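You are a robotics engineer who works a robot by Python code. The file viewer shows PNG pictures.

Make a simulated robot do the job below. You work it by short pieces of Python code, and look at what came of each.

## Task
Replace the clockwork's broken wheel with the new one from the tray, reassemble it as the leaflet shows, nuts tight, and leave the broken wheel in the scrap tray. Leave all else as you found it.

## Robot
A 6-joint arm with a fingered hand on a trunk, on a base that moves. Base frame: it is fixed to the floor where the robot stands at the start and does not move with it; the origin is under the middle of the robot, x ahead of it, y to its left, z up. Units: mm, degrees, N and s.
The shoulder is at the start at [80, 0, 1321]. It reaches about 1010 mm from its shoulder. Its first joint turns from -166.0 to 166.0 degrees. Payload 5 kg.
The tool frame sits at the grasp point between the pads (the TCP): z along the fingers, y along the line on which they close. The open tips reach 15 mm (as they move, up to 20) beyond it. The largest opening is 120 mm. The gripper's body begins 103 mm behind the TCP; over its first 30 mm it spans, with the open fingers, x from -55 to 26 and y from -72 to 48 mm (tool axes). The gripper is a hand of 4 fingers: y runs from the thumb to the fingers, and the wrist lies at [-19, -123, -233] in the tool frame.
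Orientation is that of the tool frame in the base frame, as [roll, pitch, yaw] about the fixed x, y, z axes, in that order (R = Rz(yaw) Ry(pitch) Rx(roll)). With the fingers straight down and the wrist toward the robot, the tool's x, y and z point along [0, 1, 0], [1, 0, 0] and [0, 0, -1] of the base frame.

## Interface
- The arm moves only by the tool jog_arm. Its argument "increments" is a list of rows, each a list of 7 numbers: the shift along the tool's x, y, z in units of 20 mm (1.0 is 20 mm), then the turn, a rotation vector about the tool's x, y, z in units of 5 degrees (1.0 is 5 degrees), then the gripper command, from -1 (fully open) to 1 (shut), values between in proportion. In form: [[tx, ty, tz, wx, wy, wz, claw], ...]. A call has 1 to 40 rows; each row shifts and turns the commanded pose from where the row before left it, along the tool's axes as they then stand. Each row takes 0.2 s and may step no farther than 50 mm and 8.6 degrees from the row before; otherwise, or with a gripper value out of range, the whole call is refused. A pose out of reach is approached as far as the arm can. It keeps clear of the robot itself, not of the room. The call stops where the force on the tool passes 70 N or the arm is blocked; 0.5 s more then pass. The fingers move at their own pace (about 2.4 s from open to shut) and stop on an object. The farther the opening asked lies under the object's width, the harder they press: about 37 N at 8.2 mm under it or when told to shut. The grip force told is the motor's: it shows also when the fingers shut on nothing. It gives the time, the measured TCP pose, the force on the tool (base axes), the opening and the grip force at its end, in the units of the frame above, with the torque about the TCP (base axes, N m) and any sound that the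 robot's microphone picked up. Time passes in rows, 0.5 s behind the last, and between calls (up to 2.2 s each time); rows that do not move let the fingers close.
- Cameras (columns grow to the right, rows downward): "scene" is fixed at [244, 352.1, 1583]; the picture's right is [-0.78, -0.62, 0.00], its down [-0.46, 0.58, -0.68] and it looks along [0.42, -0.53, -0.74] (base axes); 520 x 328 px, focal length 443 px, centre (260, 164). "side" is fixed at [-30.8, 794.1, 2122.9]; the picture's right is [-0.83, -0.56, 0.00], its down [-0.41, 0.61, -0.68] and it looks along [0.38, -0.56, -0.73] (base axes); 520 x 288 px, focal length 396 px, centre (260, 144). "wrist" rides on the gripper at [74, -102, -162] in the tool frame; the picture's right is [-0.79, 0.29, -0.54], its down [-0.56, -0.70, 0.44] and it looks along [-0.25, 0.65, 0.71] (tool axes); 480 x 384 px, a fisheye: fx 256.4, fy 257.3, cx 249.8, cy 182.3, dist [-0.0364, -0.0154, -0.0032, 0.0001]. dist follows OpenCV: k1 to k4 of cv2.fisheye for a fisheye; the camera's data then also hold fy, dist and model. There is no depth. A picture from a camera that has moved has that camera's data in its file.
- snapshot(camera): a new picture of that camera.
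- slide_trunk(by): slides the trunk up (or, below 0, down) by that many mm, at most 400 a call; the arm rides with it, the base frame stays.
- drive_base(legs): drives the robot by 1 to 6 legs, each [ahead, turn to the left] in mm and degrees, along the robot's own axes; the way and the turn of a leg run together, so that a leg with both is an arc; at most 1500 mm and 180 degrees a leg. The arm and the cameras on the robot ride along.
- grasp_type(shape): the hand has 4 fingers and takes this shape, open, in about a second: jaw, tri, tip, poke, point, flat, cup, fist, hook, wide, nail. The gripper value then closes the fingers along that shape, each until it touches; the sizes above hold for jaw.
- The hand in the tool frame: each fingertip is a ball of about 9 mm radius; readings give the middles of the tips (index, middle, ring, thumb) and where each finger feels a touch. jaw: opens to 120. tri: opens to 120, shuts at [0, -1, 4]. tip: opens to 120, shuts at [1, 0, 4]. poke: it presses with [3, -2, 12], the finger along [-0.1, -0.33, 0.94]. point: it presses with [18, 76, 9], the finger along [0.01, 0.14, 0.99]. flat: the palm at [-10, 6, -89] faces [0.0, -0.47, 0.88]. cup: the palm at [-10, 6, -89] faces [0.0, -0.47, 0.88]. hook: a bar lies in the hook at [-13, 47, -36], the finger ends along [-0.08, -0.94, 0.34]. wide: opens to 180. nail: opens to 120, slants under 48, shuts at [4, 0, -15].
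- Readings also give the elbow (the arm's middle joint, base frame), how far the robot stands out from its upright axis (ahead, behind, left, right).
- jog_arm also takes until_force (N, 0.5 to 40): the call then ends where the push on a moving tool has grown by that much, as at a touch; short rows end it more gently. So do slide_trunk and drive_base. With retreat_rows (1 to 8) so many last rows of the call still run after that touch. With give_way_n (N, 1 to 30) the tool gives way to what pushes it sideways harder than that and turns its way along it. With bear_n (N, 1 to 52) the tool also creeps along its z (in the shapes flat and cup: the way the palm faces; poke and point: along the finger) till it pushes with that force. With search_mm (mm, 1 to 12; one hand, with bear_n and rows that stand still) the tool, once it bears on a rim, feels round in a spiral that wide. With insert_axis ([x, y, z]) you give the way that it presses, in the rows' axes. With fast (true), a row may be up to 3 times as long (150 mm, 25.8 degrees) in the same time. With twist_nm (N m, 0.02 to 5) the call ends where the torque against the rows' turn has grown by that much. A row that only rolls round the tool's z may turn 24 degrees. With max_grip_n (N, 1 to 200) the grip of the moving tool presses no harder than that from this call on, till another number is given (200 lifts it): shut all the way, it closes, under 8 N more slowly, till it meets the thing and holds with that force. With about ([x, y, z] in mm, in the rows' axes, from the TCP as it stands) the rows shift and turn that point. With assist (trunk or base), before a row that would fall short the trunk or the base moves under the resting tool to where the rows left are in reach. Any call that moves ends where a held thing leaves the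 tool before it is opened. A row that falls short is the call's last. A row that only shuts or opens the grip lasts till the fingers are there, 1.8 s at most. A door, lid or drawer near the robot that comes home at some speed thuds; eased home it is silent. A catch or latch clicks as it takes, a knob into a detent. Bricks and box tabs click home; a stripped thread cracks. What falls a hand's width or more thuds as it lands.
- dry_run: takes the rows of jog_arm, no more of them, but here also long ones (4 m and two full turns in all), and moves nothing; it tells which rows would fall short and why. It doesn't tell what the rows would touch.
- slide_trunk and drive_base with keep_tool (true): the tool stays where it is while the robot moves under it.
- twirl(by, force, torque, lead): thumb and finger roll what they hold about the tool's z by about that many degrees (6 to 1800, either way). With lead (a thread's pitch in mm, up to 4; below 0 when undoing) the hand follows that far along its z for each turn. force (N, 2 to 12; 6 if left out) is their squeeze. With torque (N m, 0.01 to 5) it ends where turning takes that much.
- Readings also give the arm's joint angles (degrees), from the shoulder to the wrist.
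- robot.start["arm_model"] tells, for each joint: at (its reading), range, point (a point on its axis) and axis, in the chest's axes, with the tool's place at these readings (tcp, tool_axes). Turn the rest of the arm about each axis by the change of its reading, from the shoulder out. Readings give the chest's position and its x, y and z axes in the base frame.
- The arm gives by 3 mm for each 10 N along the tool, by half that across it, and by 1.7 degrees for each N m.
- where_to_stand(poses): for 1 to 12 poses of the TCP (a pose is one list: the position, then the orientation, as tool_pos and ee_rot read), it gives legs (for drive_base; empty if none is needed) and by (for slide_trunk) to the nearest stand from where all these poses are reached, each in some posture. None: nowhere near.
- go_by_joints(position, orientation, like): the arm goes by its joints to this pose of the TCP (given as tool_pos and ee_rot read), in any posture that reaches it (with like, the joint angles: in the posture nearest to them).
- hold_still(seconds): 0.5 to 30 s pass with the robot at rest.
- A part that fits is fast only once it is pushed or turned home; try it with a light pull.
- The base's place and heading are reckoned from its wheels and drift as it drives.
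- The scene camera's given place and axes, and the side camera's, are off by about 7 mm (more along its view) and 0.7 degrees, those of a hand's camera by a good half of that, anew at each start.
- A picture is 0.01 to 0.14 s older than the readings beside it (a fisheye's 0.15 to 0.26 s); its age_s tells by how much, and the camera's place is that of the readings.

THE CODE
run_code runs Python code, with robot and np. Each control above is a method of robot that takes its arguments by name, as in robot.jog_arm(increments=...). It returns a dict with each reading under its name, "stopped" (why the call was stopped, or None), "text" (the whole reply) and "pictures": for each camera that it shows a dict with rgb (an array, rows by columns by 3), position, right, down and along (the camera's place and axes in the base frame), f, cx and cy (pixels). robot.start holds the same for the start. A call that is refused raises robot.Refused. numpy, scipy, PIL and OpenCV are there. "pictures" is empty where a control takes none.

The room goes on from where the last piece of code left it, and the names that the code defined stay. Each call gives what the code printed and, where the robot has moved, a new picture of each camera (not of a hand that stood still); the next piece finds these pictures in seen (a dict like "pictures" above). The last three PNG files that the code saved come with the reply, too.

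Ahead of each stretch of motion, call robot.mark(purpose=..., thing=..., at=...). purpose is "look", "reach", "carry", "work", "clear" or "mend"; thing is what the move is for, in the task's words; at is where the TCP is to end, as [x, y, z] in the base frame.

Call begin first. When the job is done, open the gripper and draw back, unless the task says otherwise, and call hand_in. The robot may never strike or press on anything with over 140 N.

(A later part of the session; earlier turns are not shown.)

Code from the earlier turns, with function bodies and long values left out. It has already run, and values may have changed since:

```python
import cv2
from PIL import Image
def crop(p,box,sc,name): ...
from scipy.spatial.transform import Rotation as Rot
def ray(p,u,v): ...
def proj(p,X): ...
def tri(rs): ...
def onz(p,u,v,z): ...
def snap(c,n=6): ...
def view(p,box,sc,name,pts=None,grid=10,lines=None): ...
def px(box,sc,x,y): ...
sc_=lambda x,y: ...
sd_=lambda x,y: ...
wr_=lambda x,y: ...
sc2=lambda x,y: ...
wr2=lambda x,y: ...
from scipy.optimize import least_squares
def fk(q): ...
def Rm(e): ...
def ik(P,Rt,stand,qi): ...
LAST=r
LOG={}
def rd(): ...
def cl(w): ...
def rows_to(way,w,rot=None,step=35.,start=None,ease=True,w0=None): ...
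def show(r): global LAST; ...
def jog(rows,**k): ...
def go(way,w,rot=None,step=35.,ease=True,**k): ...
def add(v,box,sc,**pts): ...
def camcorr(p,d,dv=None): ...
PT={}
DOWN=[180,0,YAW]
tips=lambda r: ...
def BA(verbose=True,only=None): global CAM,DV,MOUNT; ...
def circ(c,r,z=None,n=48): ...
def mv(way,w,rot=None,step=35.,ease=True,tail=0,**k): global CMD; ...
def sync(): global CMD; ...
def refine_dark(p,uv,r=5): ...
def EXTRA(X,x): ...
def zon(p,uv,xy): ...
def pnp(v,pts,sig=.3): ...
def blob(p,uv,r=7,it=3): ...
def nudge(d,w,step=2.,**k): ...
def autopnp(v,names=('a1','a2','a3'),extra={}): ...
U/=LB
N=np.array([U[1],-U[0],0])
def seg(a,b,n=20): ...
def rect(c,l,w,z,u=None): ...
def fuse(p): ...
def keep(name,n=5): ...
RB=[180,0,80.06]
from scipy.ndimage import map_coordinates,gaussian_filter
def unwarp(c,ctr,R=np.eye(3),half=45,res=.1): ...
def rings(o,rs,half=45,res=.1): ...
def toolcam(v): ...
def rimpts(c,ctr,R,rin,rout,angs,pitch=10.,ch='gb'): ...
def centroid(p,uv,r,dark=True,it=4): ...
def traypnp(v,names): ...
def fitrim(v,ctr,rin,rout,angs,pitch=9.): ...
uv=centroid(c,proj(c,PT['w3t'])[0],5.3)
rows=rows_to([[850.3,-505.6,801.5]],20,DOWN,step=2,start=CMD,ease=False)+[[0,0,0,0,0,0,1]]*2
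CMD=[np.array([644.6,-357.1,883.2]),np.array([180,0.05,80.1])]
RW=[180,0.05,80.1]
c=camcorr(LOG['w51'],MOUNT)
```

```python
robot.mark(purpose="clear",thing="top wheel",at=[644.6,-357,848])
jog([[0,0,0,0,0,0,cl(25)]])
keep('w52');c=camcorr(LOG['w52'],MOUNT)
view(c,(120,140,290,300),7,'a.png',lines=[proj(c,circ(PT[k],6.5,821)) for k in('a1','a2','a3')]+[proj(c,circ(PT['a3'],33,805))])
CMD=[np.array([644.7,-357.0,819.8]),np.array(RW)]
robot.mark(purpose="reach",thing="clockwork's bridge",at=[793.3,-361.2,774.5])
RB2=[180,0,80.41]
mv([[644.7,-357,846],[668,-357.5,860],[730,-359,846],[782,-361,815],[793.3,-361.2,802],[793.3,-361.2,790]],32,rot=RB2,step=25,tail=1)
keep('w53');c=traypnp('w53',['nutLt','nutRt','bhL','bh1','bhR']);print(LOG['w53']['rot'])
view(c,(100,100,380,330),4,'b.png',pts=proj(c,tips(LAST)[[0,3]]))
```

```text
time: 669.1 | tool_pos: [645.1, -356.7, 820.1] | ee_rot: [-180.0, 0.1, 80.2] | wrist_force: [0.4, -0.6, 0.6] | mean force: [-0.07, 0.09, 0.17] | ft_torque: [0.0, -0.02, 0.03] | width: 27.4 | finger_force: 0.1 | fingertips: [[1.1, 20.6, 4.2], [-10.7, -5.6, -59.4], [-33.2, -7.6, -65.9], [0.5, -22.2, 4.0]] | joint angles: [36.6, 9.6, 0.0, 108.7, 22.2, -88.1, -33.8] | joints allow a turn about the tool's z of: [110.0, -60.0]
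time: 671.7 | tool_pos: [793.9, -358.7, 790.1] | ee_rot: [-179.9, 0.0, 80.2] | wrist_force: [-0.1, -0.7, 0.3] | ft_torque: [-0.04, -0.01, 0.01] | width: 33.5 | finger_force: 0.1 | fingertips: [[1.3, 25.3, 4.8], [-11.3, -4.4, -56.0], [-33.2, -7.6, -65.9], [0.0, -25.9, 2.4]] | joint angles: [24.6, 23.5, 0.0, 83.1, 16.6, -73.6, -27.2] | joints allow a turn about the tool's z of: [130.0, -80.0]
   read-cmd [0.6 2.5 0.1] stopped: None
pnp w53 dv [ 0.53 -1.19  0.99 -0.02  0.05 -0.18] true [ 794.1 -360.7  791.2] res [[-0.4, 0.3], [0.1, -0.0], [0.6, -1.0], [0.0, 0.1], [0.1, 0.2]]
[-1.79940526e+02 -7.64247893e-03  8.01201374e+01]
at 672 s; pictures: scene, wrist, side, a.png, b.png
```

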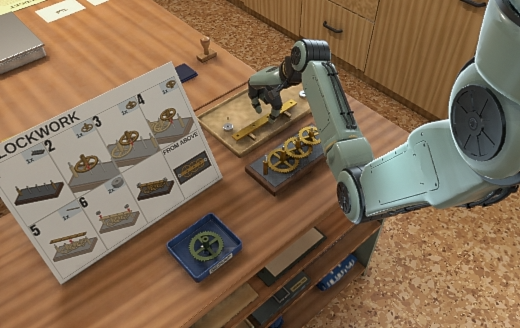

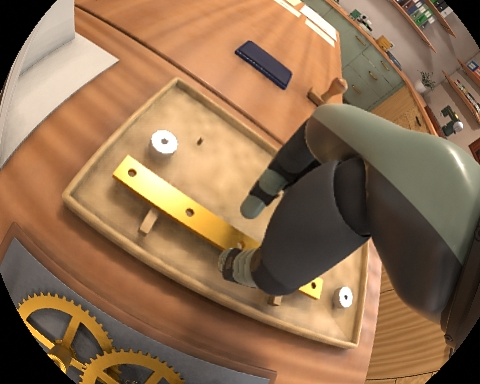

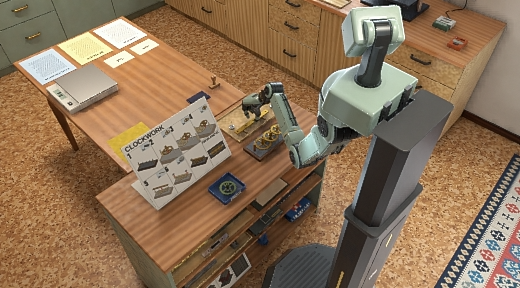

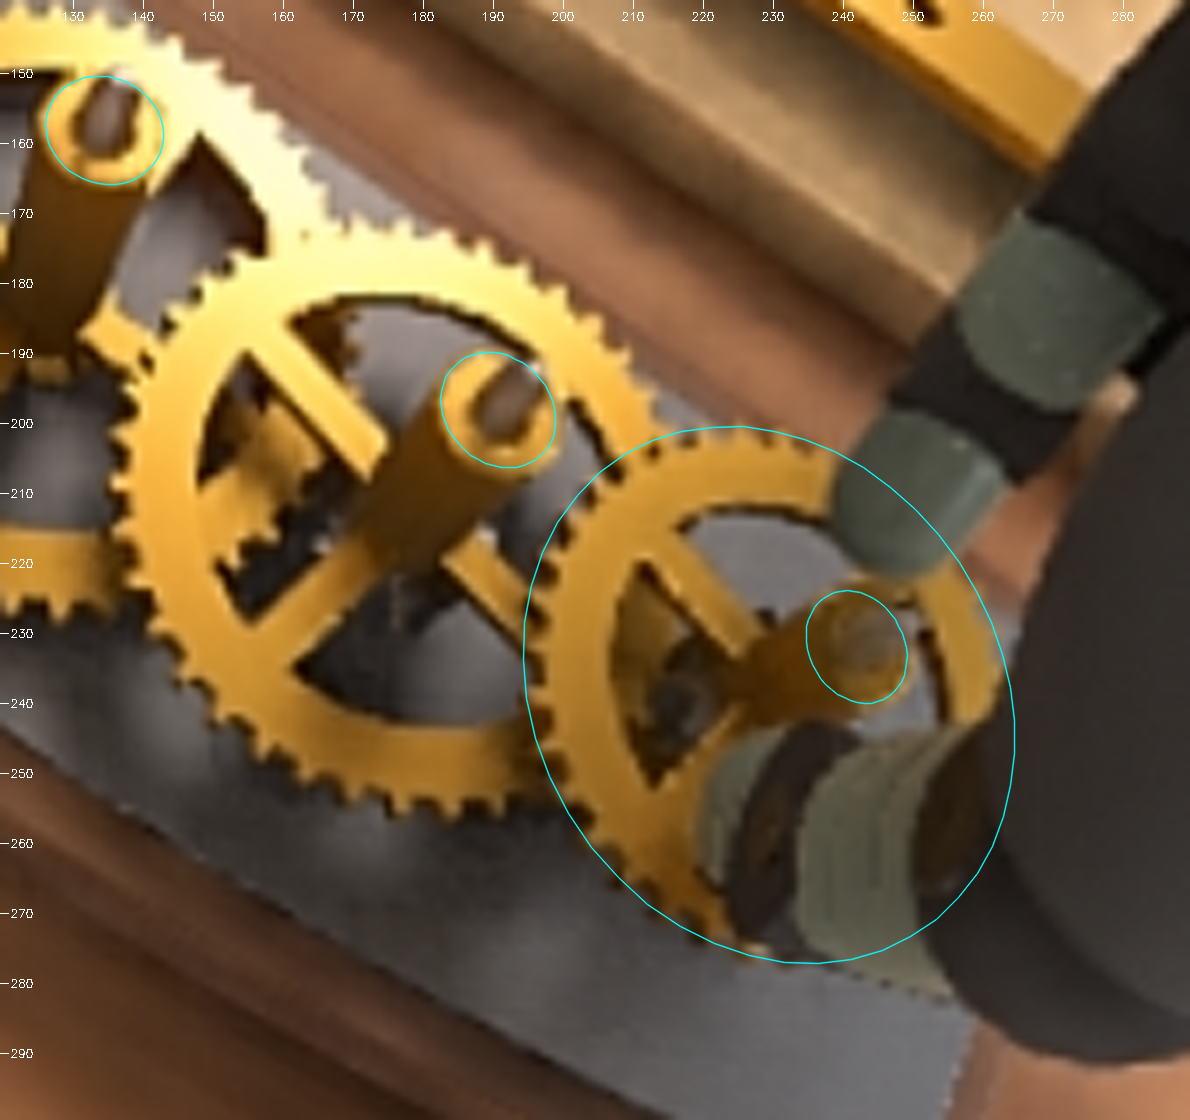

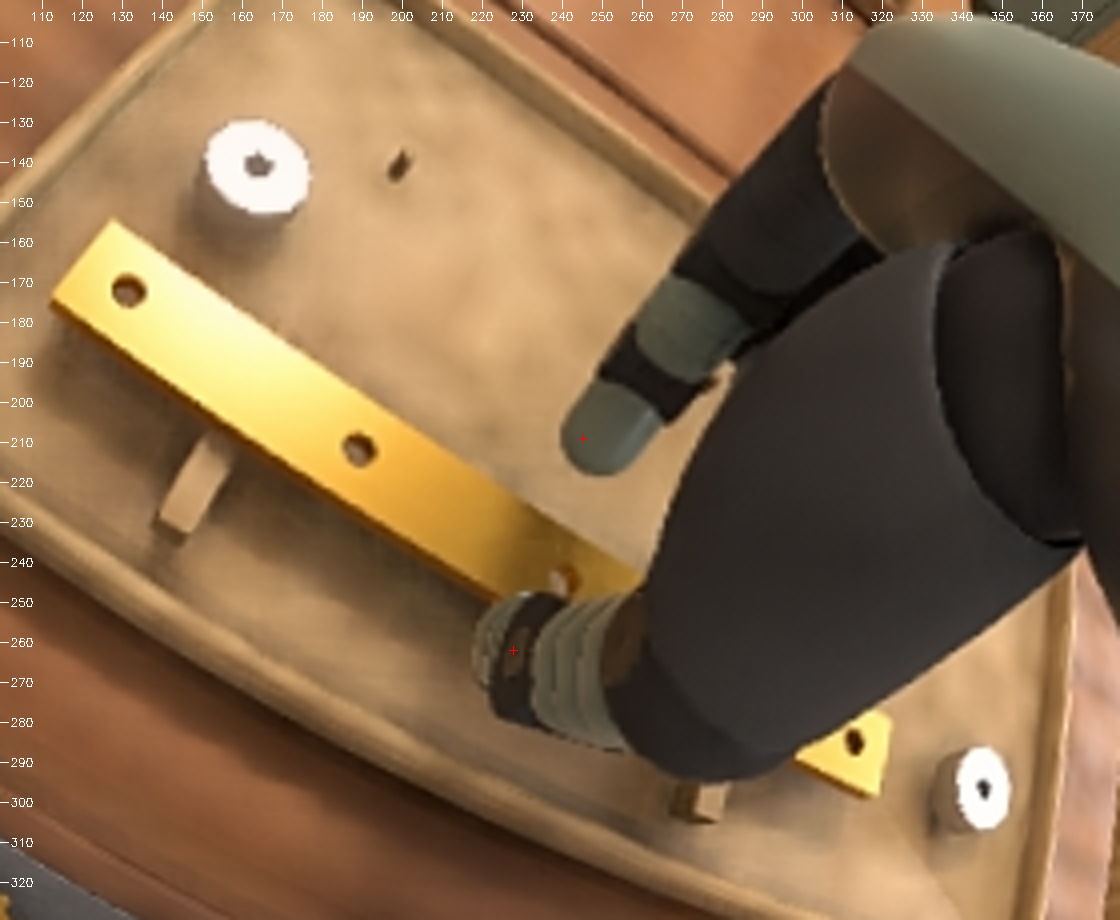

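```python
CMD=[np.array([793.8,-360.5,790.7]),np.array([180.03,0,80.25])]
mv([793.3,-361.1,774.8],31.5,rot=RB2,step=3,ease=False,tail=1,until_force=3)
keep('w54');c=traypnp('w54',['nutLt','nutRt','bhL','bh1','bhR']);print(LOG['w54']['rot'])
view(c,(100,100,380,330),4,'b.png',pts=proj(c,tips(LAST)[[0,3]]))
```

```text
time: 673.2 | tool_pos: [793.3, -363.5, 773.5] | ee_rot: [-180.0, 0.0, 80.5] | wrist_force: [-0.2, -0.3, 0.3] | ft_torque: [-0.04, 0.01, -0.01] | width: 33.5 | finger_force: 0.0 | fingertips: [[1.3, 25.3, 4.8], [-11.3, -4.4, -56.0], [-33.2, -7.6, -65.9], [0.0, -25.9, 2.4]] | joint angles: [25.0, 23.4, 0.0, 80.6, 17.3, -71.2, -28.9] | joints allow a turn about the tool's z of: [130.0, -70.0]
   read-cmd [ 0.  -2.4 -1.3] stopped: None
pnp w54 dv [-0.98  1.81  0.33  0.06 -0.09 -0.07] true [ 792.6 -361.8  774. ] res [[0.3, -0.6], [-0.1, 0.2], [-5.2, 5.2], [0.4, -1.1], [-0.1, 0.2]]
[1.79995094e+02 3.47188031e-02 8.04976748e+01]
at 673 s; pictures: scene, wrist, side, b.png
```

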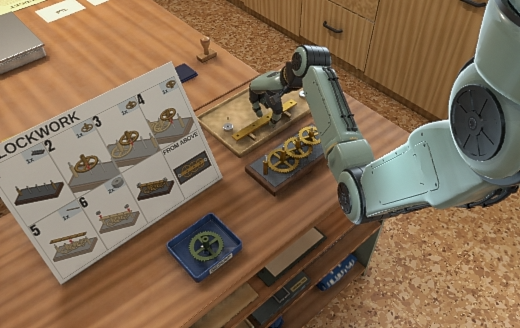

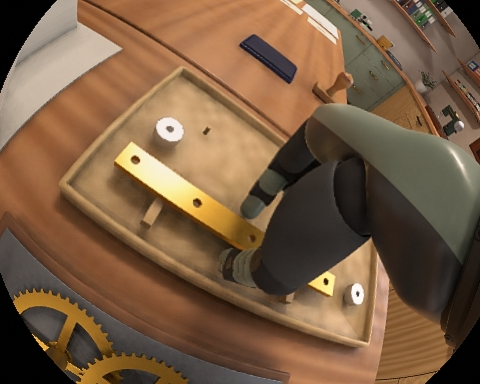

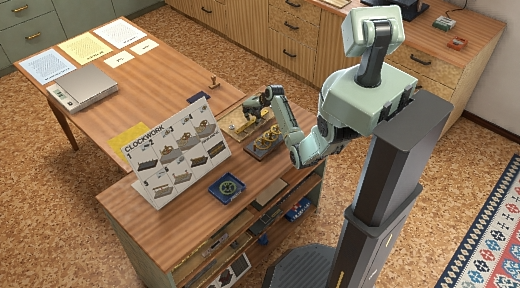

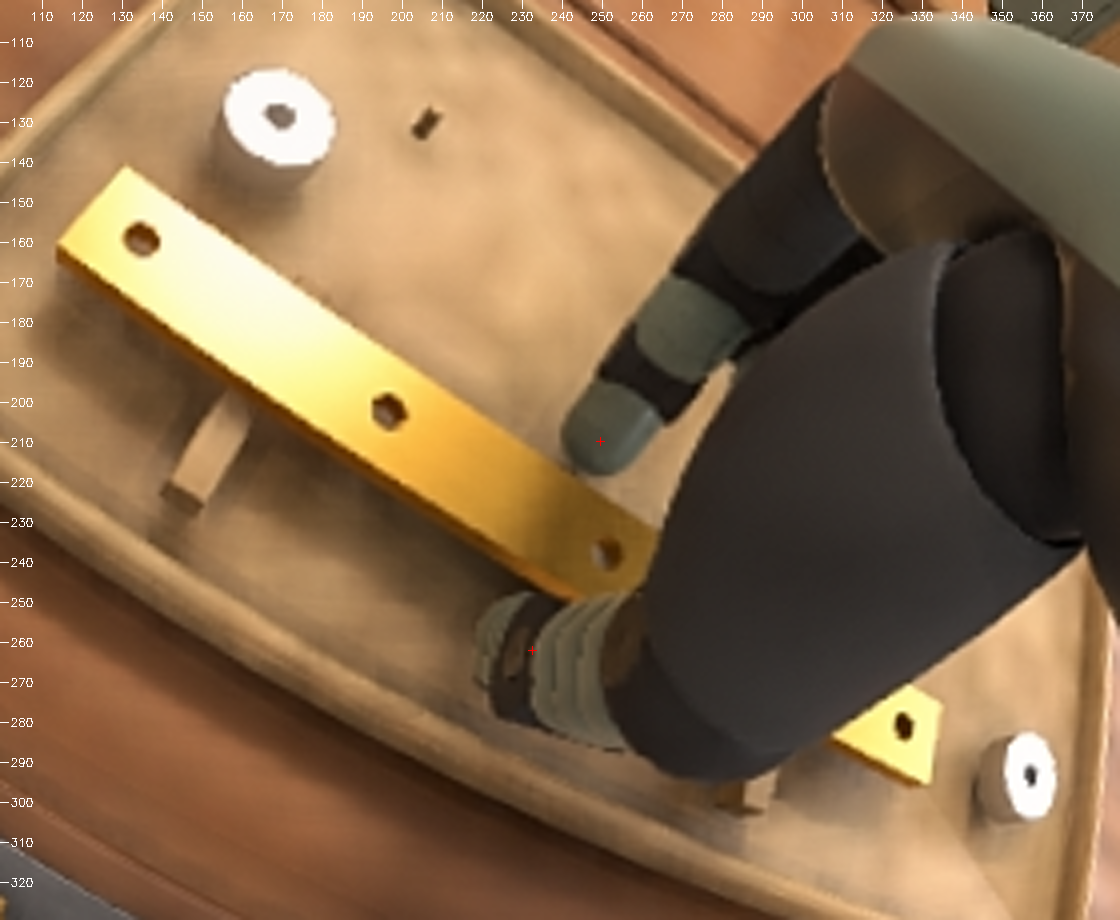

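```python
robot.mark(purpose="work",thing="clockwork's bridge",at=[793.3,-361.3,774.5])
jog([[0,0,0,0,0,0,1]]*2,max_grip_n=12)
keep('w55')
if LAST['finger_force']>8 and abs(LAST['fingertips'][0][1]-LAST['fingertips'][3][1])>31:
    robot.mark(purpose="carry",thing="clockwork's bridge",at=[654,-301.3,828.5])
    mv([[793.3,-361.1,795],[778,-355,828],[725,-332,858],[672,-309,864],[654,-301.3,860],[654,-301.3,853]],0,rot=RB,step=20,tail=1)
    keep('w56');c=camcorr(LOG['w56'],MOUNT);print(LOG['w56']['tool'],LOG['w56']['rot'])
    view(c,(70,130,360,345),4,'a.png',pts=proj(c,[np.r_[PT[k][:2],823.3] for k in('nutL','nutR')]+[PT[k] for k in('plNL','plNR')]))
```

```text
time: 674.7 | tool_pos: [793.0, -363.2, 773.4] | ee_rot: [-180.0, 0.0, 80.4] | wrist_force: [-2.2, 0.4, -0.2] | mean force: [-0.15, -0.06, -0.04] | ft_torque: [0.02, 0.01, 0.01] | width: 19.1 | finger_force: 12.0 | fingertips: [[2.3, 18.3, 4.8], [-10.7, -4.4, -60.0], [-33.1, -8.7, -69.2], [-0.2, -18.3, 2.8]] | touch: [[2.4, 13.2, 5.0], -, -, [0.1, -9.7, 3.3]] | joint angles: [25.0, 23.4, 0.0, 80.6, 17.3, -71.2, -28.8] | joints allow a turn about the tool's z of: [130.0, -70.0]
time: 677.9 | tool_pos: [654.1, -302.2, 853.7] | ee_rot: [179.8, 0.1, 80.0] | wrist_force: [-0.1, 0.7, -2.6] | ft_torque: [-0.04, 0.0, -0.03] | width: 17.0 | finger_force: 12.2 | fingertips: [[2.3, 18.3, 4.8], [-10.3, -3.1, -68.7], [-32.0, -5.0, -78.1], [-0.2, -18.3, 2.8]] | touch: [[1.8, 10.9, 4.8], -, -, [0.8, -10.3, 5.1]] | joint angles: [30.3, 7.1, 0.0, 118.1, 18.9, -92.4, -26.4] | joints allow a turn about the tool's z of: [100.0, -50.0]
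   read-cmd [ 0.1 -0.9  0.7] stopped: None
[ 654.03900285 -302.53289791  853.83125541] [1.79822069e+02 1.70142353e-01 8.00361457e+01]
at 678 s; pictures: scene, wrist, side, a.png
```

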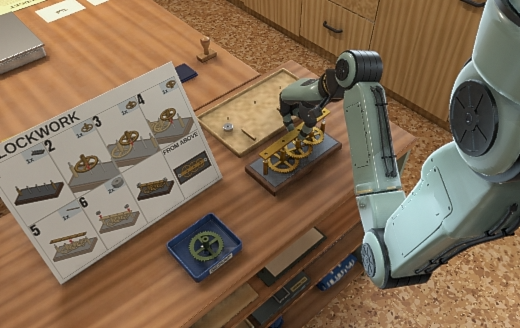

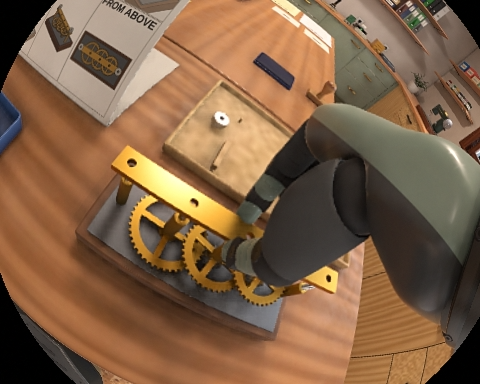

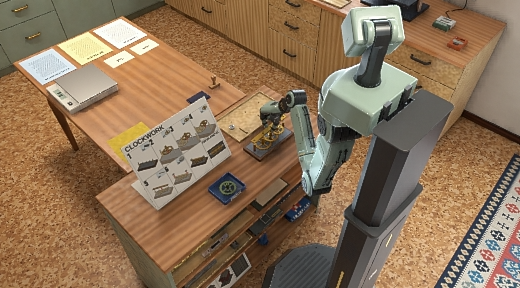

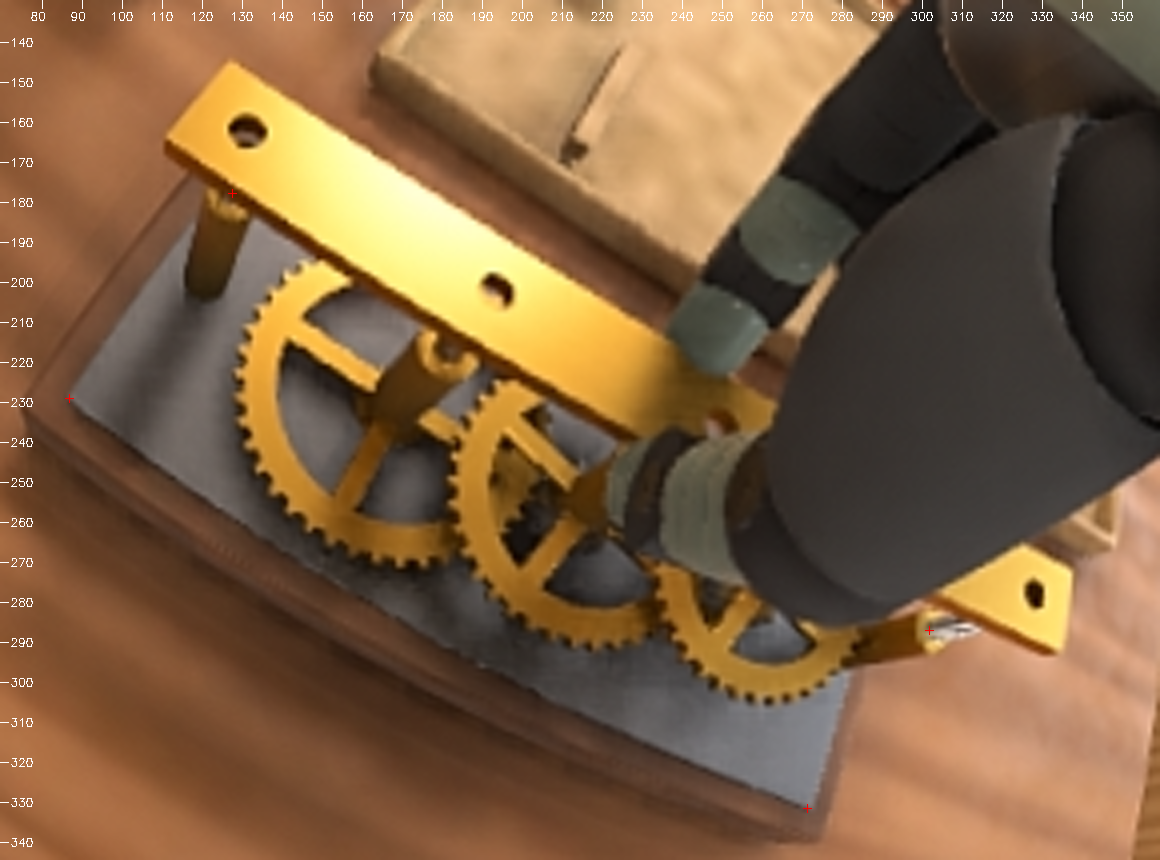

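```python
def holec(p,uv,r):
    """hole outline centre on bright brass: equal-weight centroid of what is clearly darker in red+green"""
    im=p['rgb'].astype(float);g=im[...,0]*.5+im[...,1]*.5-.35*im[...,2]*0;u,v=uv
    S=6;x0,y0=int(u)-10,int(v)-10;G=cv2.resize(g[y0:y0+21,x0:x0+21],None,fx=S,fy=S,interpolation=cv2.INTER_CUBIC)
    Y,X=np.mgrid[:21*S,:21*S];X=(X+.5)/S-.5+x0;Y=(Y+.5)/S-.5+y0
    d=np.hypot(X-u,Y-v);ring=(d>r)&(d<r+1.2);bg=np.median(G[ring]);m=((G<.8*bg)&(d<r)).astype(np.uint8)
    pts=np.argwhere(m)[:,::-1].astype(np.int32);h=cv2.convexHull(pts);M=cv2.moments(h)
    return np.array([(M['m10']/M['m00']+.5)/S-.5+x0,(M['m01']/M['m00']+.5)/S-.5+y0])
def bfeat(v,g): return [holec(LOG[v],g[0],6.5),holec(LOG[v],g[1],6.5),holec(LOG[v],g[2],5.2)]
F={'w25':bfeat('w25',[(135,160.5),(197.5,204),(323.3,280.8)]),'w27':bfeat('w27',[(135.6,160.6),(197,204),(325.4,283)]),'w54':bfeat('w54',[(135,159),(197,202.4),(325.4,280.7)]),'w55':bfeat('w55',[(135,159),(197,202.4),(325.4,280.7)]),'w56':bfeat('w56',[(131.5,162.3),(194,202),(328,278)])}
print({k:np.round(v,1).tolist() for k,v in F.items()})
BM=np.array([[98.05,0,0],[42.15,0,0],[-98.05,0,0]])
def bpose(v,uvs,z0=0.):
    c=toolcam(v)
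    def P(x): return x[:3]+BM@Rot.from_rotvec(np.radians([0,x[3],x[4]])).as_matrix().T
    r=least_squares(lambda x:np.r_[((proj(c,P(x))-np.array(uvs))/.2).ravel(),(x[2]-z0)/.7],np.zeros(5))
    return r.x,P(r.x),r.fun[:6]*.2
for v in F:
    x,P,e=bpose(v,F[v],{'w27':.8,'w25':.5}.get(v,0));print(v,x.round(2),P.round(1).tolist(),e.round(1))
view(LOG['w56'],(105,140,150,185),16,'a.png',pts=F['w56']);view(LOG['w56'],(295,260,345,300),16,'b.png',pts=F['w56'])
```

```text
{'w25': [[135.0, 160.6], [198.2, 203.9], [323.5, 280.9]], 'w27': [[135.7, 160.6], [197.2, 203.9], [325.4, 283.3]], 'w54': [[134.9, 159.4], [196.9, 202.5], [325.5, 281.2]], 'w55': [[134.0, 157.1], [195.9, 200.9], [324.9, 281.1]], 'w56': [[131.4, 162.3], [194.2, 201.8], [328.2, 278.0]]}
w25 [-0.07 -0.28 -0.03  2.06 -1.54] [[97.9, -2.9, -3.6], [42.0, -1.4, -1.5], [-98.0, 2.4, 3.5]] [ 0.2 -0.1 -0.2  0.2  0.  -0.1]
w27 [ 0.21 -0.62  0.37 -0.06  0.23] [[98.3, -0.2, 0.5], [42.4, -0.5, 0.4], [-97.8, -1.0, 0.3]] [ 0.1  0.  -0.1  0.  -0.  -0. ]
w54 [ 1.06  0.18 -0.3   0.08 -0.36] [[99.1, -0.4, -0.4], [43.2, -0.1, -0.4], [-97.0, 0.8, -0.2]] [ 0.  0. -0.  0. -0. -0.]
w55 [ 2.44  0.13 -1.12  0.26 -0.08] [[100.5, 0.0, -1.6], [44.6, 0.1, -1.3], [-95.6, 0.3, -0.7]] [ 0.1  0.1 -0.1 -0.  -0.1 -0. ]
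w56 [ 2.82  0.71 -0.37 -2.64 -1.08] [[100.7, -1.1, 4.2], [44.9, -0.1, 1.6], [-95.1, 2.6, -4.9]] [ 0.2 -0.3 -0.3  0.4  0.1 -0.2]
at 678 s; pictures: a.png, b.png
```

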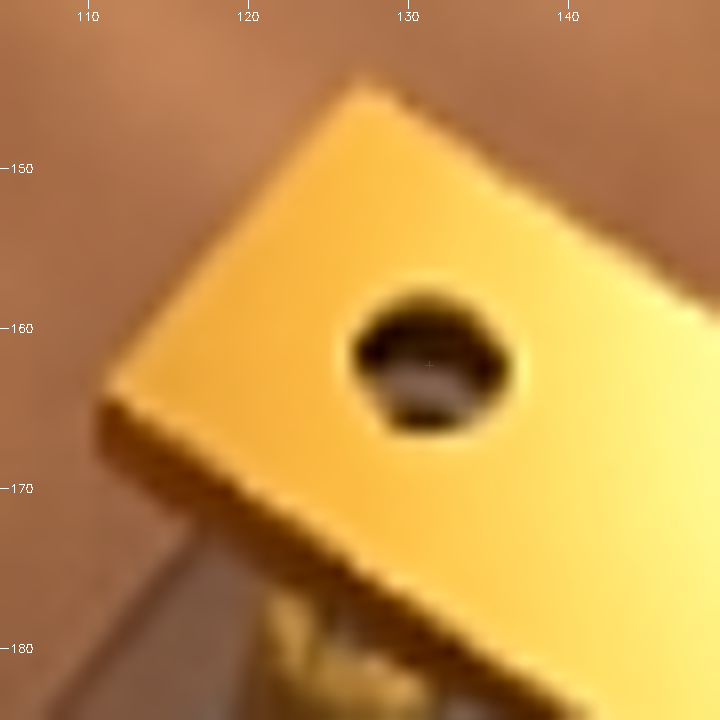

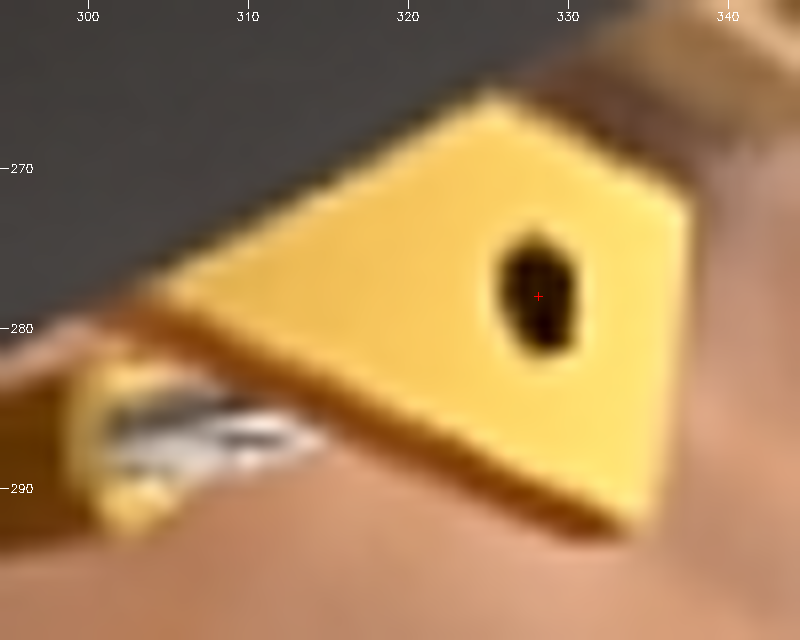

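```python
def edgeoff(c,P,nrm,span=2.5,ch=None):
    """for 3-D points P on an edge of the bright top face, pixel where brightness falls going along nrm (outward)"""
    im=c['rgb'].astype(float);g=im[...,1] if ch is None else ch(im);out=[]
    s=np.arange(-span,span+.01,.1)
    for p,n in zip(P,nrm):
        uv=proj(c,p+np.outer(s,n));pr=map_coordinates(g,[uv[:,1],uv[:,0]],order=3);d=-np.gradient(gaussian_filter(pr,2))
        j=np.argmax(d[3:-3])+3;w=np.clip(d-.6*d[j],0,None)*(np.abs(s-s[j])<.9);out.append(proj(c,p+(w@s/w.sum())*n)[0])
    return np.array(out)
EP=[(x,-12,0,-1) for x in(20,35,50,65,80,95,104,-80,-88,-96,-104)]+[(x,12,0,1) for x in(22,35,50,65,80,95,104,-100,-105)]+[(110,y,1,0) for y in(-7,-2,3,8)]+[(-110,y,-1,0) for y in(-7,-2,3,8)]
EP=np.array(EP,float);EPp=np.c_[EP[:,:2],np.zeros(len(EP))];EPn=np.c_[EP[:,2:],np.zeros(len(EP))]
def BR(x): return Rot.from_rotvec(np.radians(x[3:6])).as_matrix()
def edges(v,x):
    c=toolcam(v);R=BR(x);return edgeoff(c,x[:3]+EPp@R.T,EPn@R.T)
def inplane(v,uv,x):
    c=toolcam(v);R=BR(x);o=[]
    for q in uv:
        a,d=ray(c,*q);a=R.T@(a-x[:3]);d=R.T@d;o.append(a-d*a[2]/d[2])
    return np.array(o)
# reference: flat on the rests (w54, w27): learn each edge point's bias
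refs={'w54':np.array([1.06,.18,-.3,0,.08,-.36]),'w27':np.array([.21,-.62,.37,0,-.06,.23])}
bias=[((inplane(v,edges(v,x),x)-EPp)*EPn).sum(1) for v,x in refs.items()];print(np.round(bias,2));EB=np.mean(bias,0)
def bfit(v,x0,holes=None,use=None,hw=(1,.4,1)):
    x=np.array(x0,float);c=toolcam(v)
    for it in range(3):
        uv=edges(v,x);H=[holec(LOG[v],q,r) for q,r in zip(proj(c,x[:3]+BM@BR(x).T),(6.5,6.5,5.2))] if holes is None else holes
        def f(y):
            e=((inplane(v,uv,y)-EPp)*EPn).sum(1)-EB
            return np.r_[e/.15,((proj(c,y[:3]+BM@BR(y).T)-np.array(H))/.2*np.array(hw)[:,None]).ravel(),(y[2]+.3)/1.,y[3]/3]
        r=least_squares(f,x,loss='soft_l1',f_scale=1.5);x=r.x
    sd=np.sqrt(np.diag(np.linalg.inv(r.jac.T@r.jac)));print(v,'bridge in tool',x.round(2),'sd',sd.round(2),'rms',np.std(r.fun).round(2));return x
x25=bfit('w25',[-.07,-.28,0,0,2.06,-1.54]);x55=bfit('w55',[2.4,.1,-1.1,0,.26,0]);x56=bfit('w56',[2.82,.71,-.37,0,-2.64,-1.08])
c56=pnp('w56',{'plNL':px((70,130),4,68,398),'plNR':px((70,130),4,808,807),'nutLt':centroid(c,proj(c,PT['nutLt'])[0],4),tuple(np.r_[PT['a1'][:2],821]):px((70,130),4,446,346)})
def truepose(c,v): return c['true'],Rot.from_rotvec(np.radians(c['dv'][3:])).as_matrix()@Rm(LOG[v]['rot'])
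t,R=truepose(c56,'w56');Hw=t+(x56[:3]+(BM+[0,0,5])@BR(x56).T)@R.T
for h,k in zip(Hw,('nutL','a1','nutR')): print(k,h.round(1),'off U,N',((h-PT[k])@U).round(2),((h-PT[k])@N).round(2))
view(c56,(70,130,360,345),4,'a.png',lines=[proj(c56,circ(PT[k],r,z)) for k in('nutL','nutR') for r,z in((5.5,823.3),(5.5,776.3),(.5,841))])
```

```text
[[-0.82 -0.96 -0.85 -0.72 -0.83 -0.78 -0.78 -0.6  -0.48 -0.58 -0.86 -1.11
  -0.79 -0.76 -0.61 -0.84 -1.06 -0.84  1.73 -0.81  0.11  0.03 -0.1   0.02
   0.65  0.13  0.3   0.29]
 [-0.99 -1.03 -0.84 -0.87 -0.74 -0.83 -1.01 -0.7  -0.75 -0.85 -0.8  -0.81
  -0.9  -0.86 -0.88 -0.63 -0.97 -0.89 -0.46 -0.43  0.1   0.14  0.23  0.17
   0.64  0.41  0.91  0.78]]
w25 bridge in tool [-0.1  -0.37  0.06  2.07  2.1  -1.56] sd [0.17 0.19 0.3  0.36 0.22 0.14] rms 1.51
w55 bridge in tool [ 2.47 -0.05 -1.39  0.33  0.38 -0.11] sd [0.19 0.18 0.28 0.38 0.23 0.14] rms 1.76
w56 bridge in tool [ 2.56  0.27 -0.74  1.24 -2.41 -1.19] sd [0.2  0.16 0.27 0.35 0.23 0.14] rms 1.64
pnp w56 dv [-0.13 -0.18 -0.6  -0.    0.09 -0.08] true [ 653.9 -302.7  853.2] res [[0.1, -0.3], [0.0, -0.0], [-0.1, 0.2], [-0.0, 0.2]]
nutL [ 669.5 -203.6  844.5] off U,N 0.02 -1.78
a1 [ 660.9 -258.8  847.1] off U,N 0.06 -0.68
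nutR [ 639.4 -397.2  853.4] off U,N 0.02 2.37
at 678 s; pictures: a.png
```

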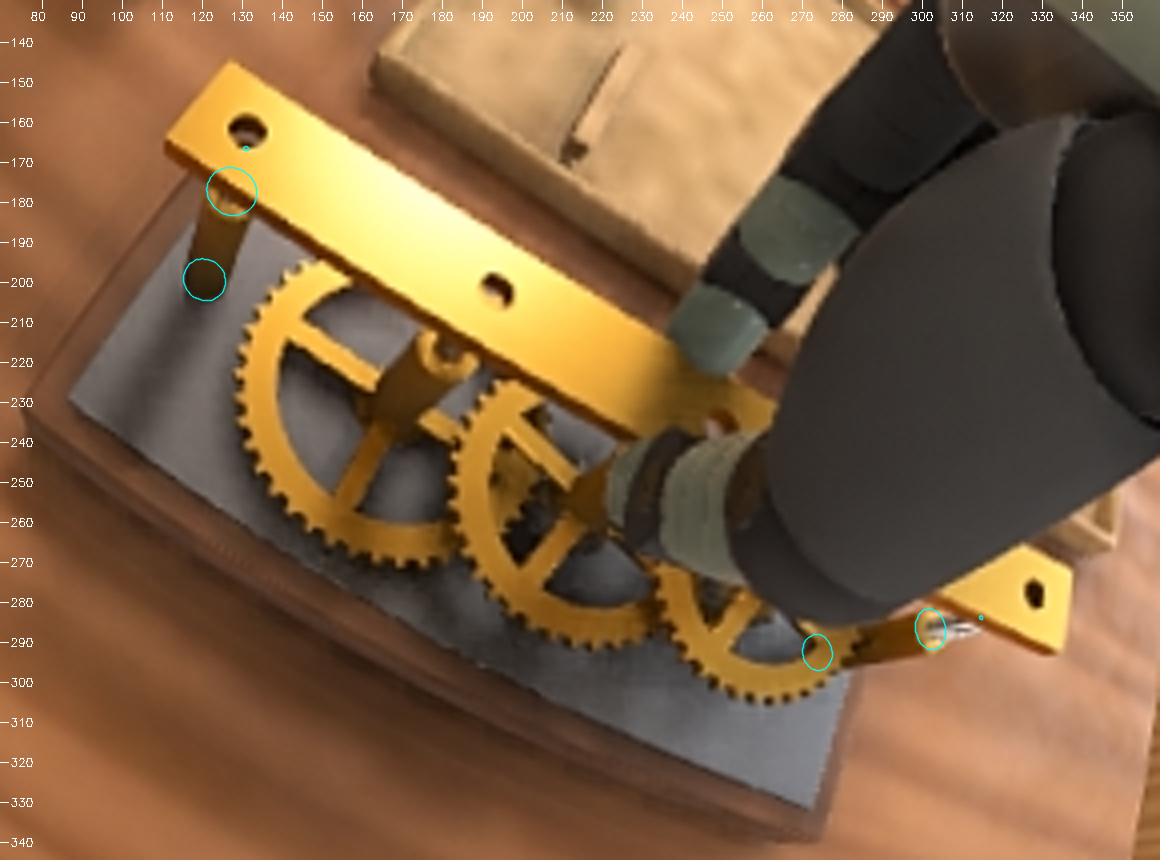

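```python
BCW=np.r_[(PT['nutL'][:2]+PT['nutR'][:2])/2,0]+0.1*N;RL=Rm([180,0,np.degrees(np.arctan2(*(PT['nutL']-PT['nutR'])[1::-1]))])
def btarget(x,ztop):
    Rt=RL@Rot.from_rotvec(np.radians([0,x[4],x[5]])).as_matrix().T
    return np.r_[BCW[:2],ztop]-Rt@x[:3],Rot.from_matrix(Rt).as_euler('xyz',degrees=True)
tp,tr=btarget(x56,849);print(tp,tr)
CMD=[t*.7+.3*CMD[0],Rot.from_matrix(R).as_euler('xyz',degrees=True)]
rows=rows_to([tp],0,tr,1.3,start=CMD,ease=False)+[[0,0,0,0,0,0,1]];jog(rows,until_force=3);CMD=[tp,tr]
def bcheck(v,x0):
    keep(v);c=camcorr(LOG[v],MOUNT);x=bfit(v,x0)
    pts={k:corner(c,k) for k in('plNL','plNR')};pts['nutLt']=centroid(c,proj(c,PT['nutLt'])[0],4)
    c=pnp(v,pts);t,R=truepose(c,v);Hw=t+(x[:3]+(BM+[0,0,5])@BR(x).T)@R.T
    for h,k in zip(Hw,('nutL','a1','nutR')): print(k,h.round(1),'off U,N',((h-PT[k])@U).round(2),((h-PT[k])@N).round(2))
    view(c,(70,130,360,345),4,'a.png',lines=[proj(c,circ(PT[k],r,z)) for k in('nutL','nutR') for r,z in((5.5,823.3),(5.5,776.3),(.5,841))],pts=list(pts.values()))
    return x,c,t,R
def corner(c,k):
    """grey plate corner from its two edges"""
    P=PT[k];du=-U if k[3]=='L' else U;dn=N if k[2]=='N' else -N;ch=lambda im:im[...,2]-im[...,0]*.8;Ls=[]
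    for a,n in((du,-dn),(dn,-du)):
        s=np.arange(4,26,2.);uv=edgeoff(c,P+np.outer(s,a),np.tile(n,(len(s),1)),span=3,ch=ch)
        Ls.append(np.median([(onz(c,*q,P[2])-P)@n for q in uv])*n)
    return proj(c,P+Ls[0]+Ls[1])[0]
for v in('w21','w28'): print(v,[(corner(CAM[v],k)-proj(CAM[v],PT[k])[0]).round(1) for k in('plNL','plNR')])
x57,c57,t,R=bcheck('w57',x56)
```

```text
[ 653.53192812 -302.85082657  848.1482695 ] [-179.9749638    -2.41011807   78.76395123]
time: 679.2 | tool_pos: [653.0, -301.8, 847.5] | ee_rot: [-179.9, -2.4, 79.1] | wrist_force: [-0.3, 0.2, -1.3] | ft_torque: [0.0, 0.0, -0.01] | width: 17.0 | finger_force: 12.6 | fingertips: [[2.3, 18.3, 4.8], [-10.3, -3.1, -68.7], [-32.0, -5.0, -78.1], [-0.2, -18.3, 2.8]] | touch: [[2.6, 12.0, 5.4], -, -, [0.8, -9.5, 4.3]] | joint angles: [31.4, 7.3, 0.0, 116.5, 20.8, -92.3, -25.4] | joints allow a turn about the tool's z of: [90.0, -60.0]
w21 [array([-0.7,  0. ]), array([0. , 0.1])]
w28 [array([-0.1, -0.4]), array([-0.5, -0.1])]
w57 bridge in tool [ 2.58  0.35 -0.5   0.72 -2.1  -1.14] sd [0.22 0.17 0.3  0.38 0.26 0.16] rms 1.8
pnp w57 dv [ 0.56 -0.74 -1.67 -0.    0.01 -0.07] true [ 653.9 -302.6  845. ] res [[0.6, -0.0], [-0.3, -0.0], [-0.1, 0.1]]
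nutL [ 671.5 -203.5  841.1] off U,N 0.51 0.13
a1 [ 661.9 -258.6  840.8] off U,N 0.48 0.24
nutR [ 637.9 -396.7  840.1] off U,N 0.28 0.79
at 679 s; pictures: scene, wrist, side, a.png
```

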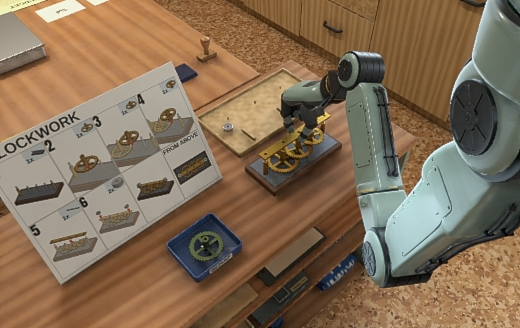

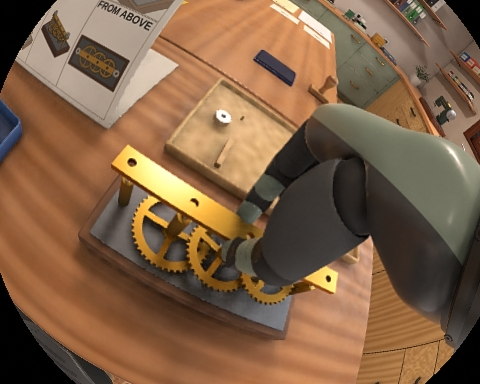

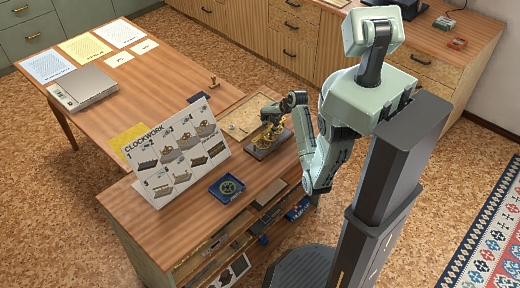

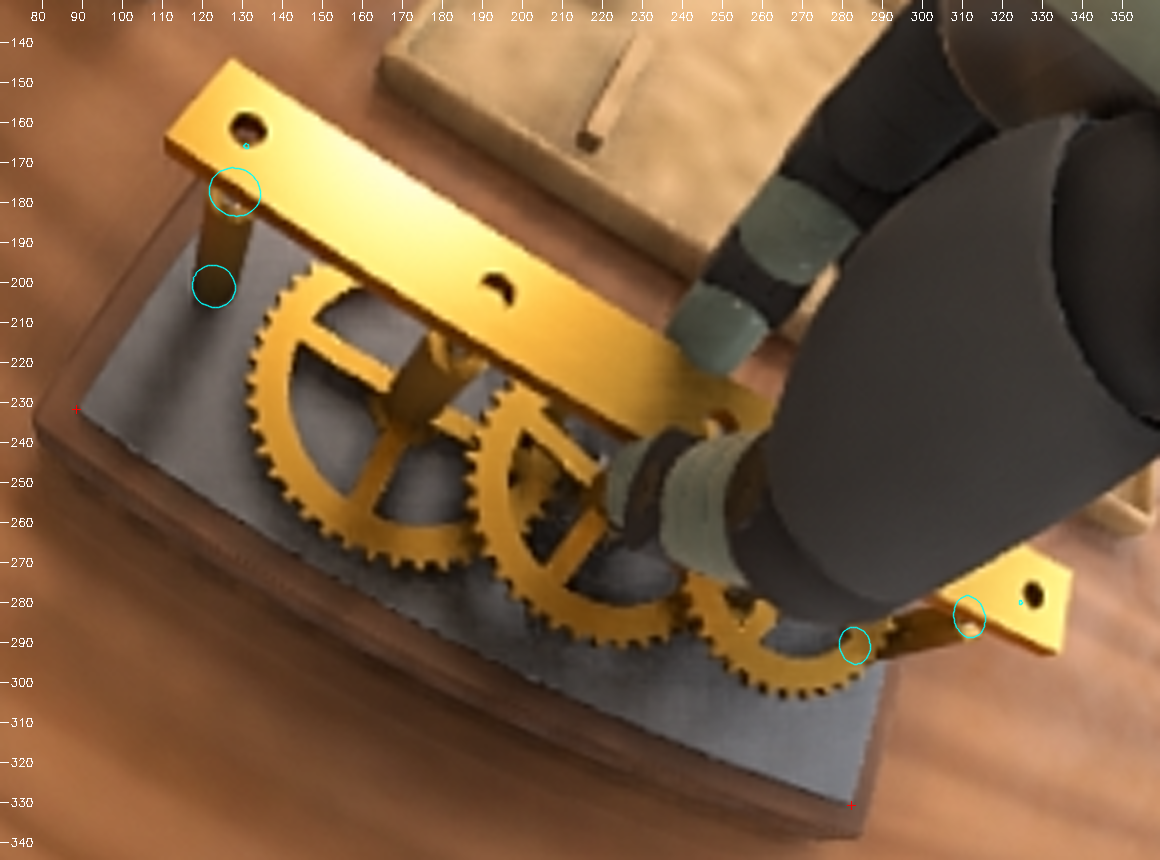

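```python
p1=CMD[0]-0.6*U
mv([p1+[0,0,-.5],p1+[0,0,-9]],0,rot=CMD[1],step=.9,ease=False,until_force=2)
keep('w58');c=camcorr(LOG['w58'],MOUNT);print(LOG['w58']['tool'],LOG['w58']['rot'])
x58=bfit('w58',x57,hw=(.05,.05,.05))
view(c,(100,130,360,330),5,'a.png')
```

```text
time: 681.8 | tool_pos: [651.9, -304.3, 839.1] | ee_rot: [-179.8, -2.4, 79.0] | wrist_force: [0.4, 0.0, -2.2] | ft_torque: [-0.03, 0.01, -0.01] | width: 17.0 | finger_force: 12.4 | fingertips: [[2.3, 18.3, 4.8], [-10.3, -3.1, -68.7], [-32.0, -5.0, -78.1], [0.9, -17.9, 3.6]] | touch: [[2.1, 12.5, 4.7], -, -, [1.4, -10.8, 3.7]] | joint angles: [31.5, 6.8, 0.0, 115.6, 20.8, -91.1, -26.0] | joints allow a turn about the tool's z of: [100.0, -60.0]
   read-cmd [-1.5 -0.9 -0. ] stopped: None
[ 651.73244471 -304.15825491  838.1571768 ] [-179.77323205   -2.38808751   79.03767296]
w58 bridge in tool [ 2.21 -0.02 -1.16  1.73 -2.09 -1.32] sd [0.34 0.26 0.43 0.45 0.37 0.22] rms 1.56
at 682 s; pictures: scene, wrist, side, a.png
```

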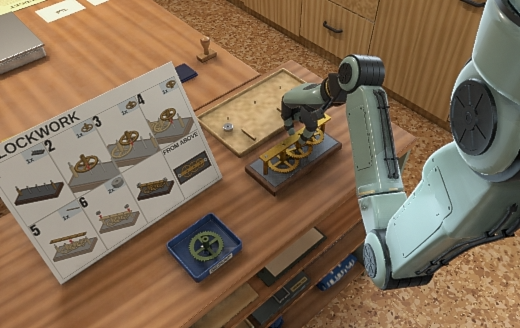

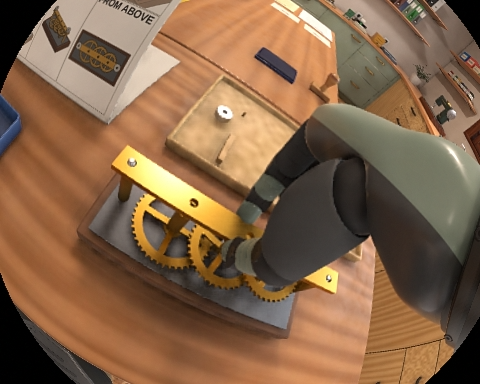

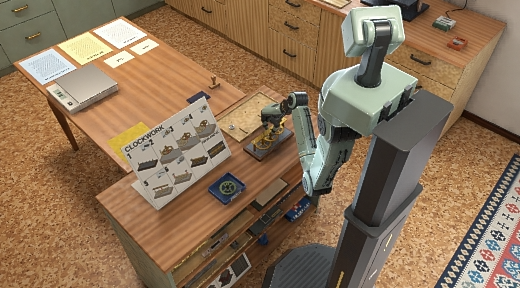

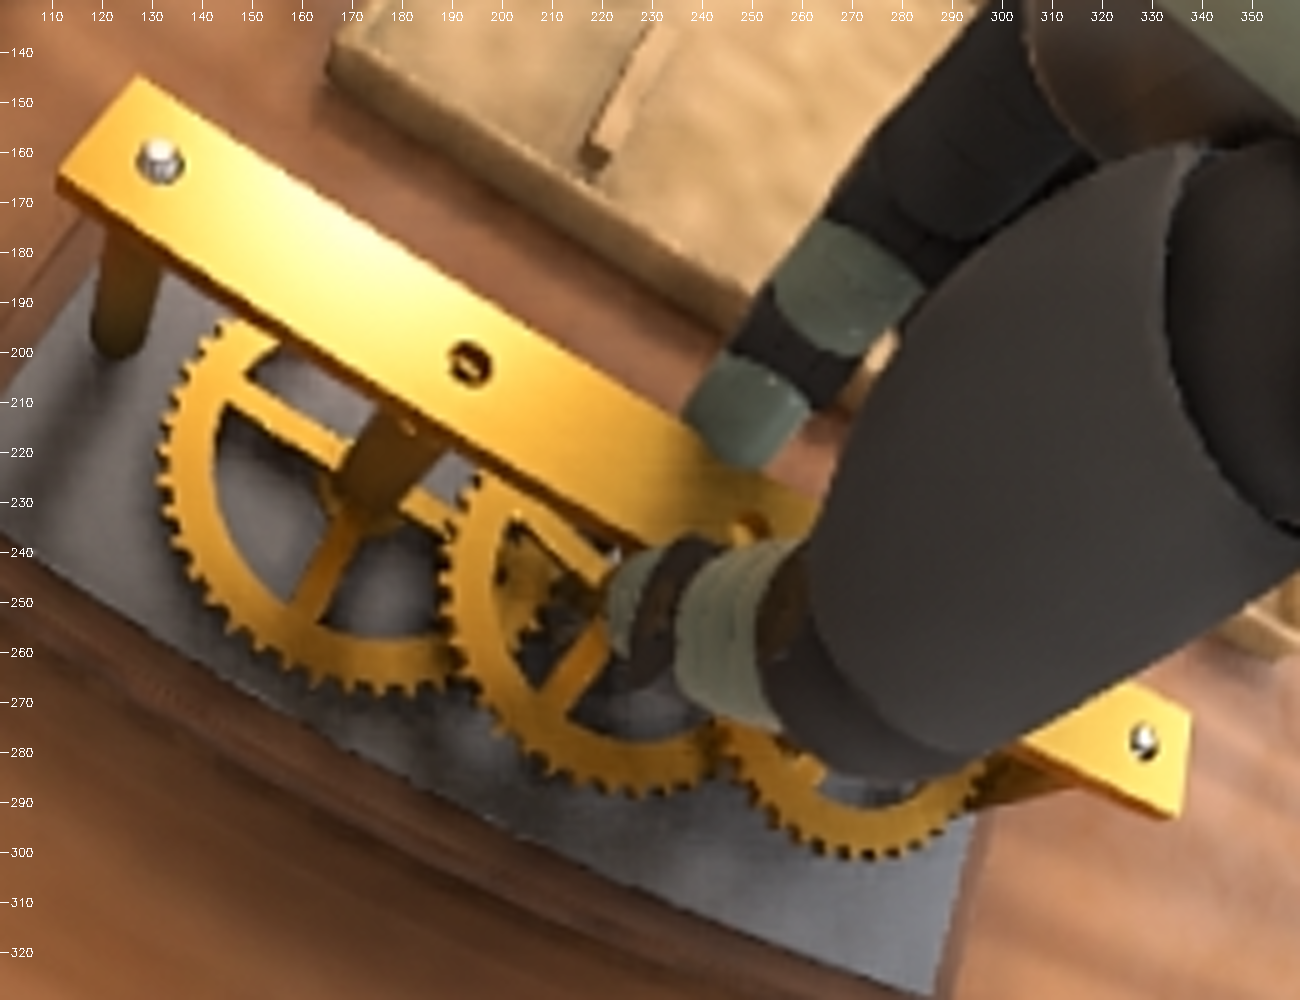

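```python
p1=CMD[0]+0.4*U+0.3*N
mv([p1+[0,0,-2],np.r_[p1[:2],821]],0,rot=CMD[1],step=1.1,ease=False,until_force=5)
keep('w59');c=camcorr(LOG['w59'],MOUNT);print(LOG['w59']['tool'],LOG['w59']['rot'])
x59=bfit('w59',x58,hw=(.02,.02,.02))
view(c,(100,130,360,330),5,'a.png',pts=proj(c,[PT[k] for k in('a1','a2','nutL','nutR')]))
```

```text
time: 684.8 | tool_pos: [654.1, -302.2, 827.8] | ee_rot: [-179.9, -2.4, 79.0] | wrist_force: [0.5, -0.6, -0.4] | ft_torque: [0.01, -0.03, 0.0] | width: 17.0 | finger_force: 12.1 | fingertips: [[2.3, 18.3, 4.8], [-10.3, -3.1, -68.7], [-32.0, -5.0, -78.1], [0.9, -17.9, 3.6]] | touch: [[2.4, 11.4, 6.1], -, -, [0.9, -10.7, 3.3]] | joint angles: [31.3, 6.1, 0.0, 114.7, 20.7, -89.5, -26.4] | joints allow a turn about the tool's z of: [100.0, -60.0] | stopped in row 12: the force on the tool changed by as much as was asked; the commanded pose now lies on the row's line, as far along as the tool got
   read-cmd [0. 0. 0.] stopped: stopped in row 12: the force on the tool changed by as much as was asked; the commanded pose now lies on the row's line, as far along as the tool got
[ 653.98538002 -302.12146093  828.8731998 ] [-179.9385382    -2.37600175   79.03166735]
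w59 bridge in tool [ 2.76  0.45 -0.56  0.48 -2.27 -0.74] sd [0.37 0.26 0.44 0.51 0.41 0.24] rms 2.06
at 685 s; pictures: scene, wrist, side, a.png
```

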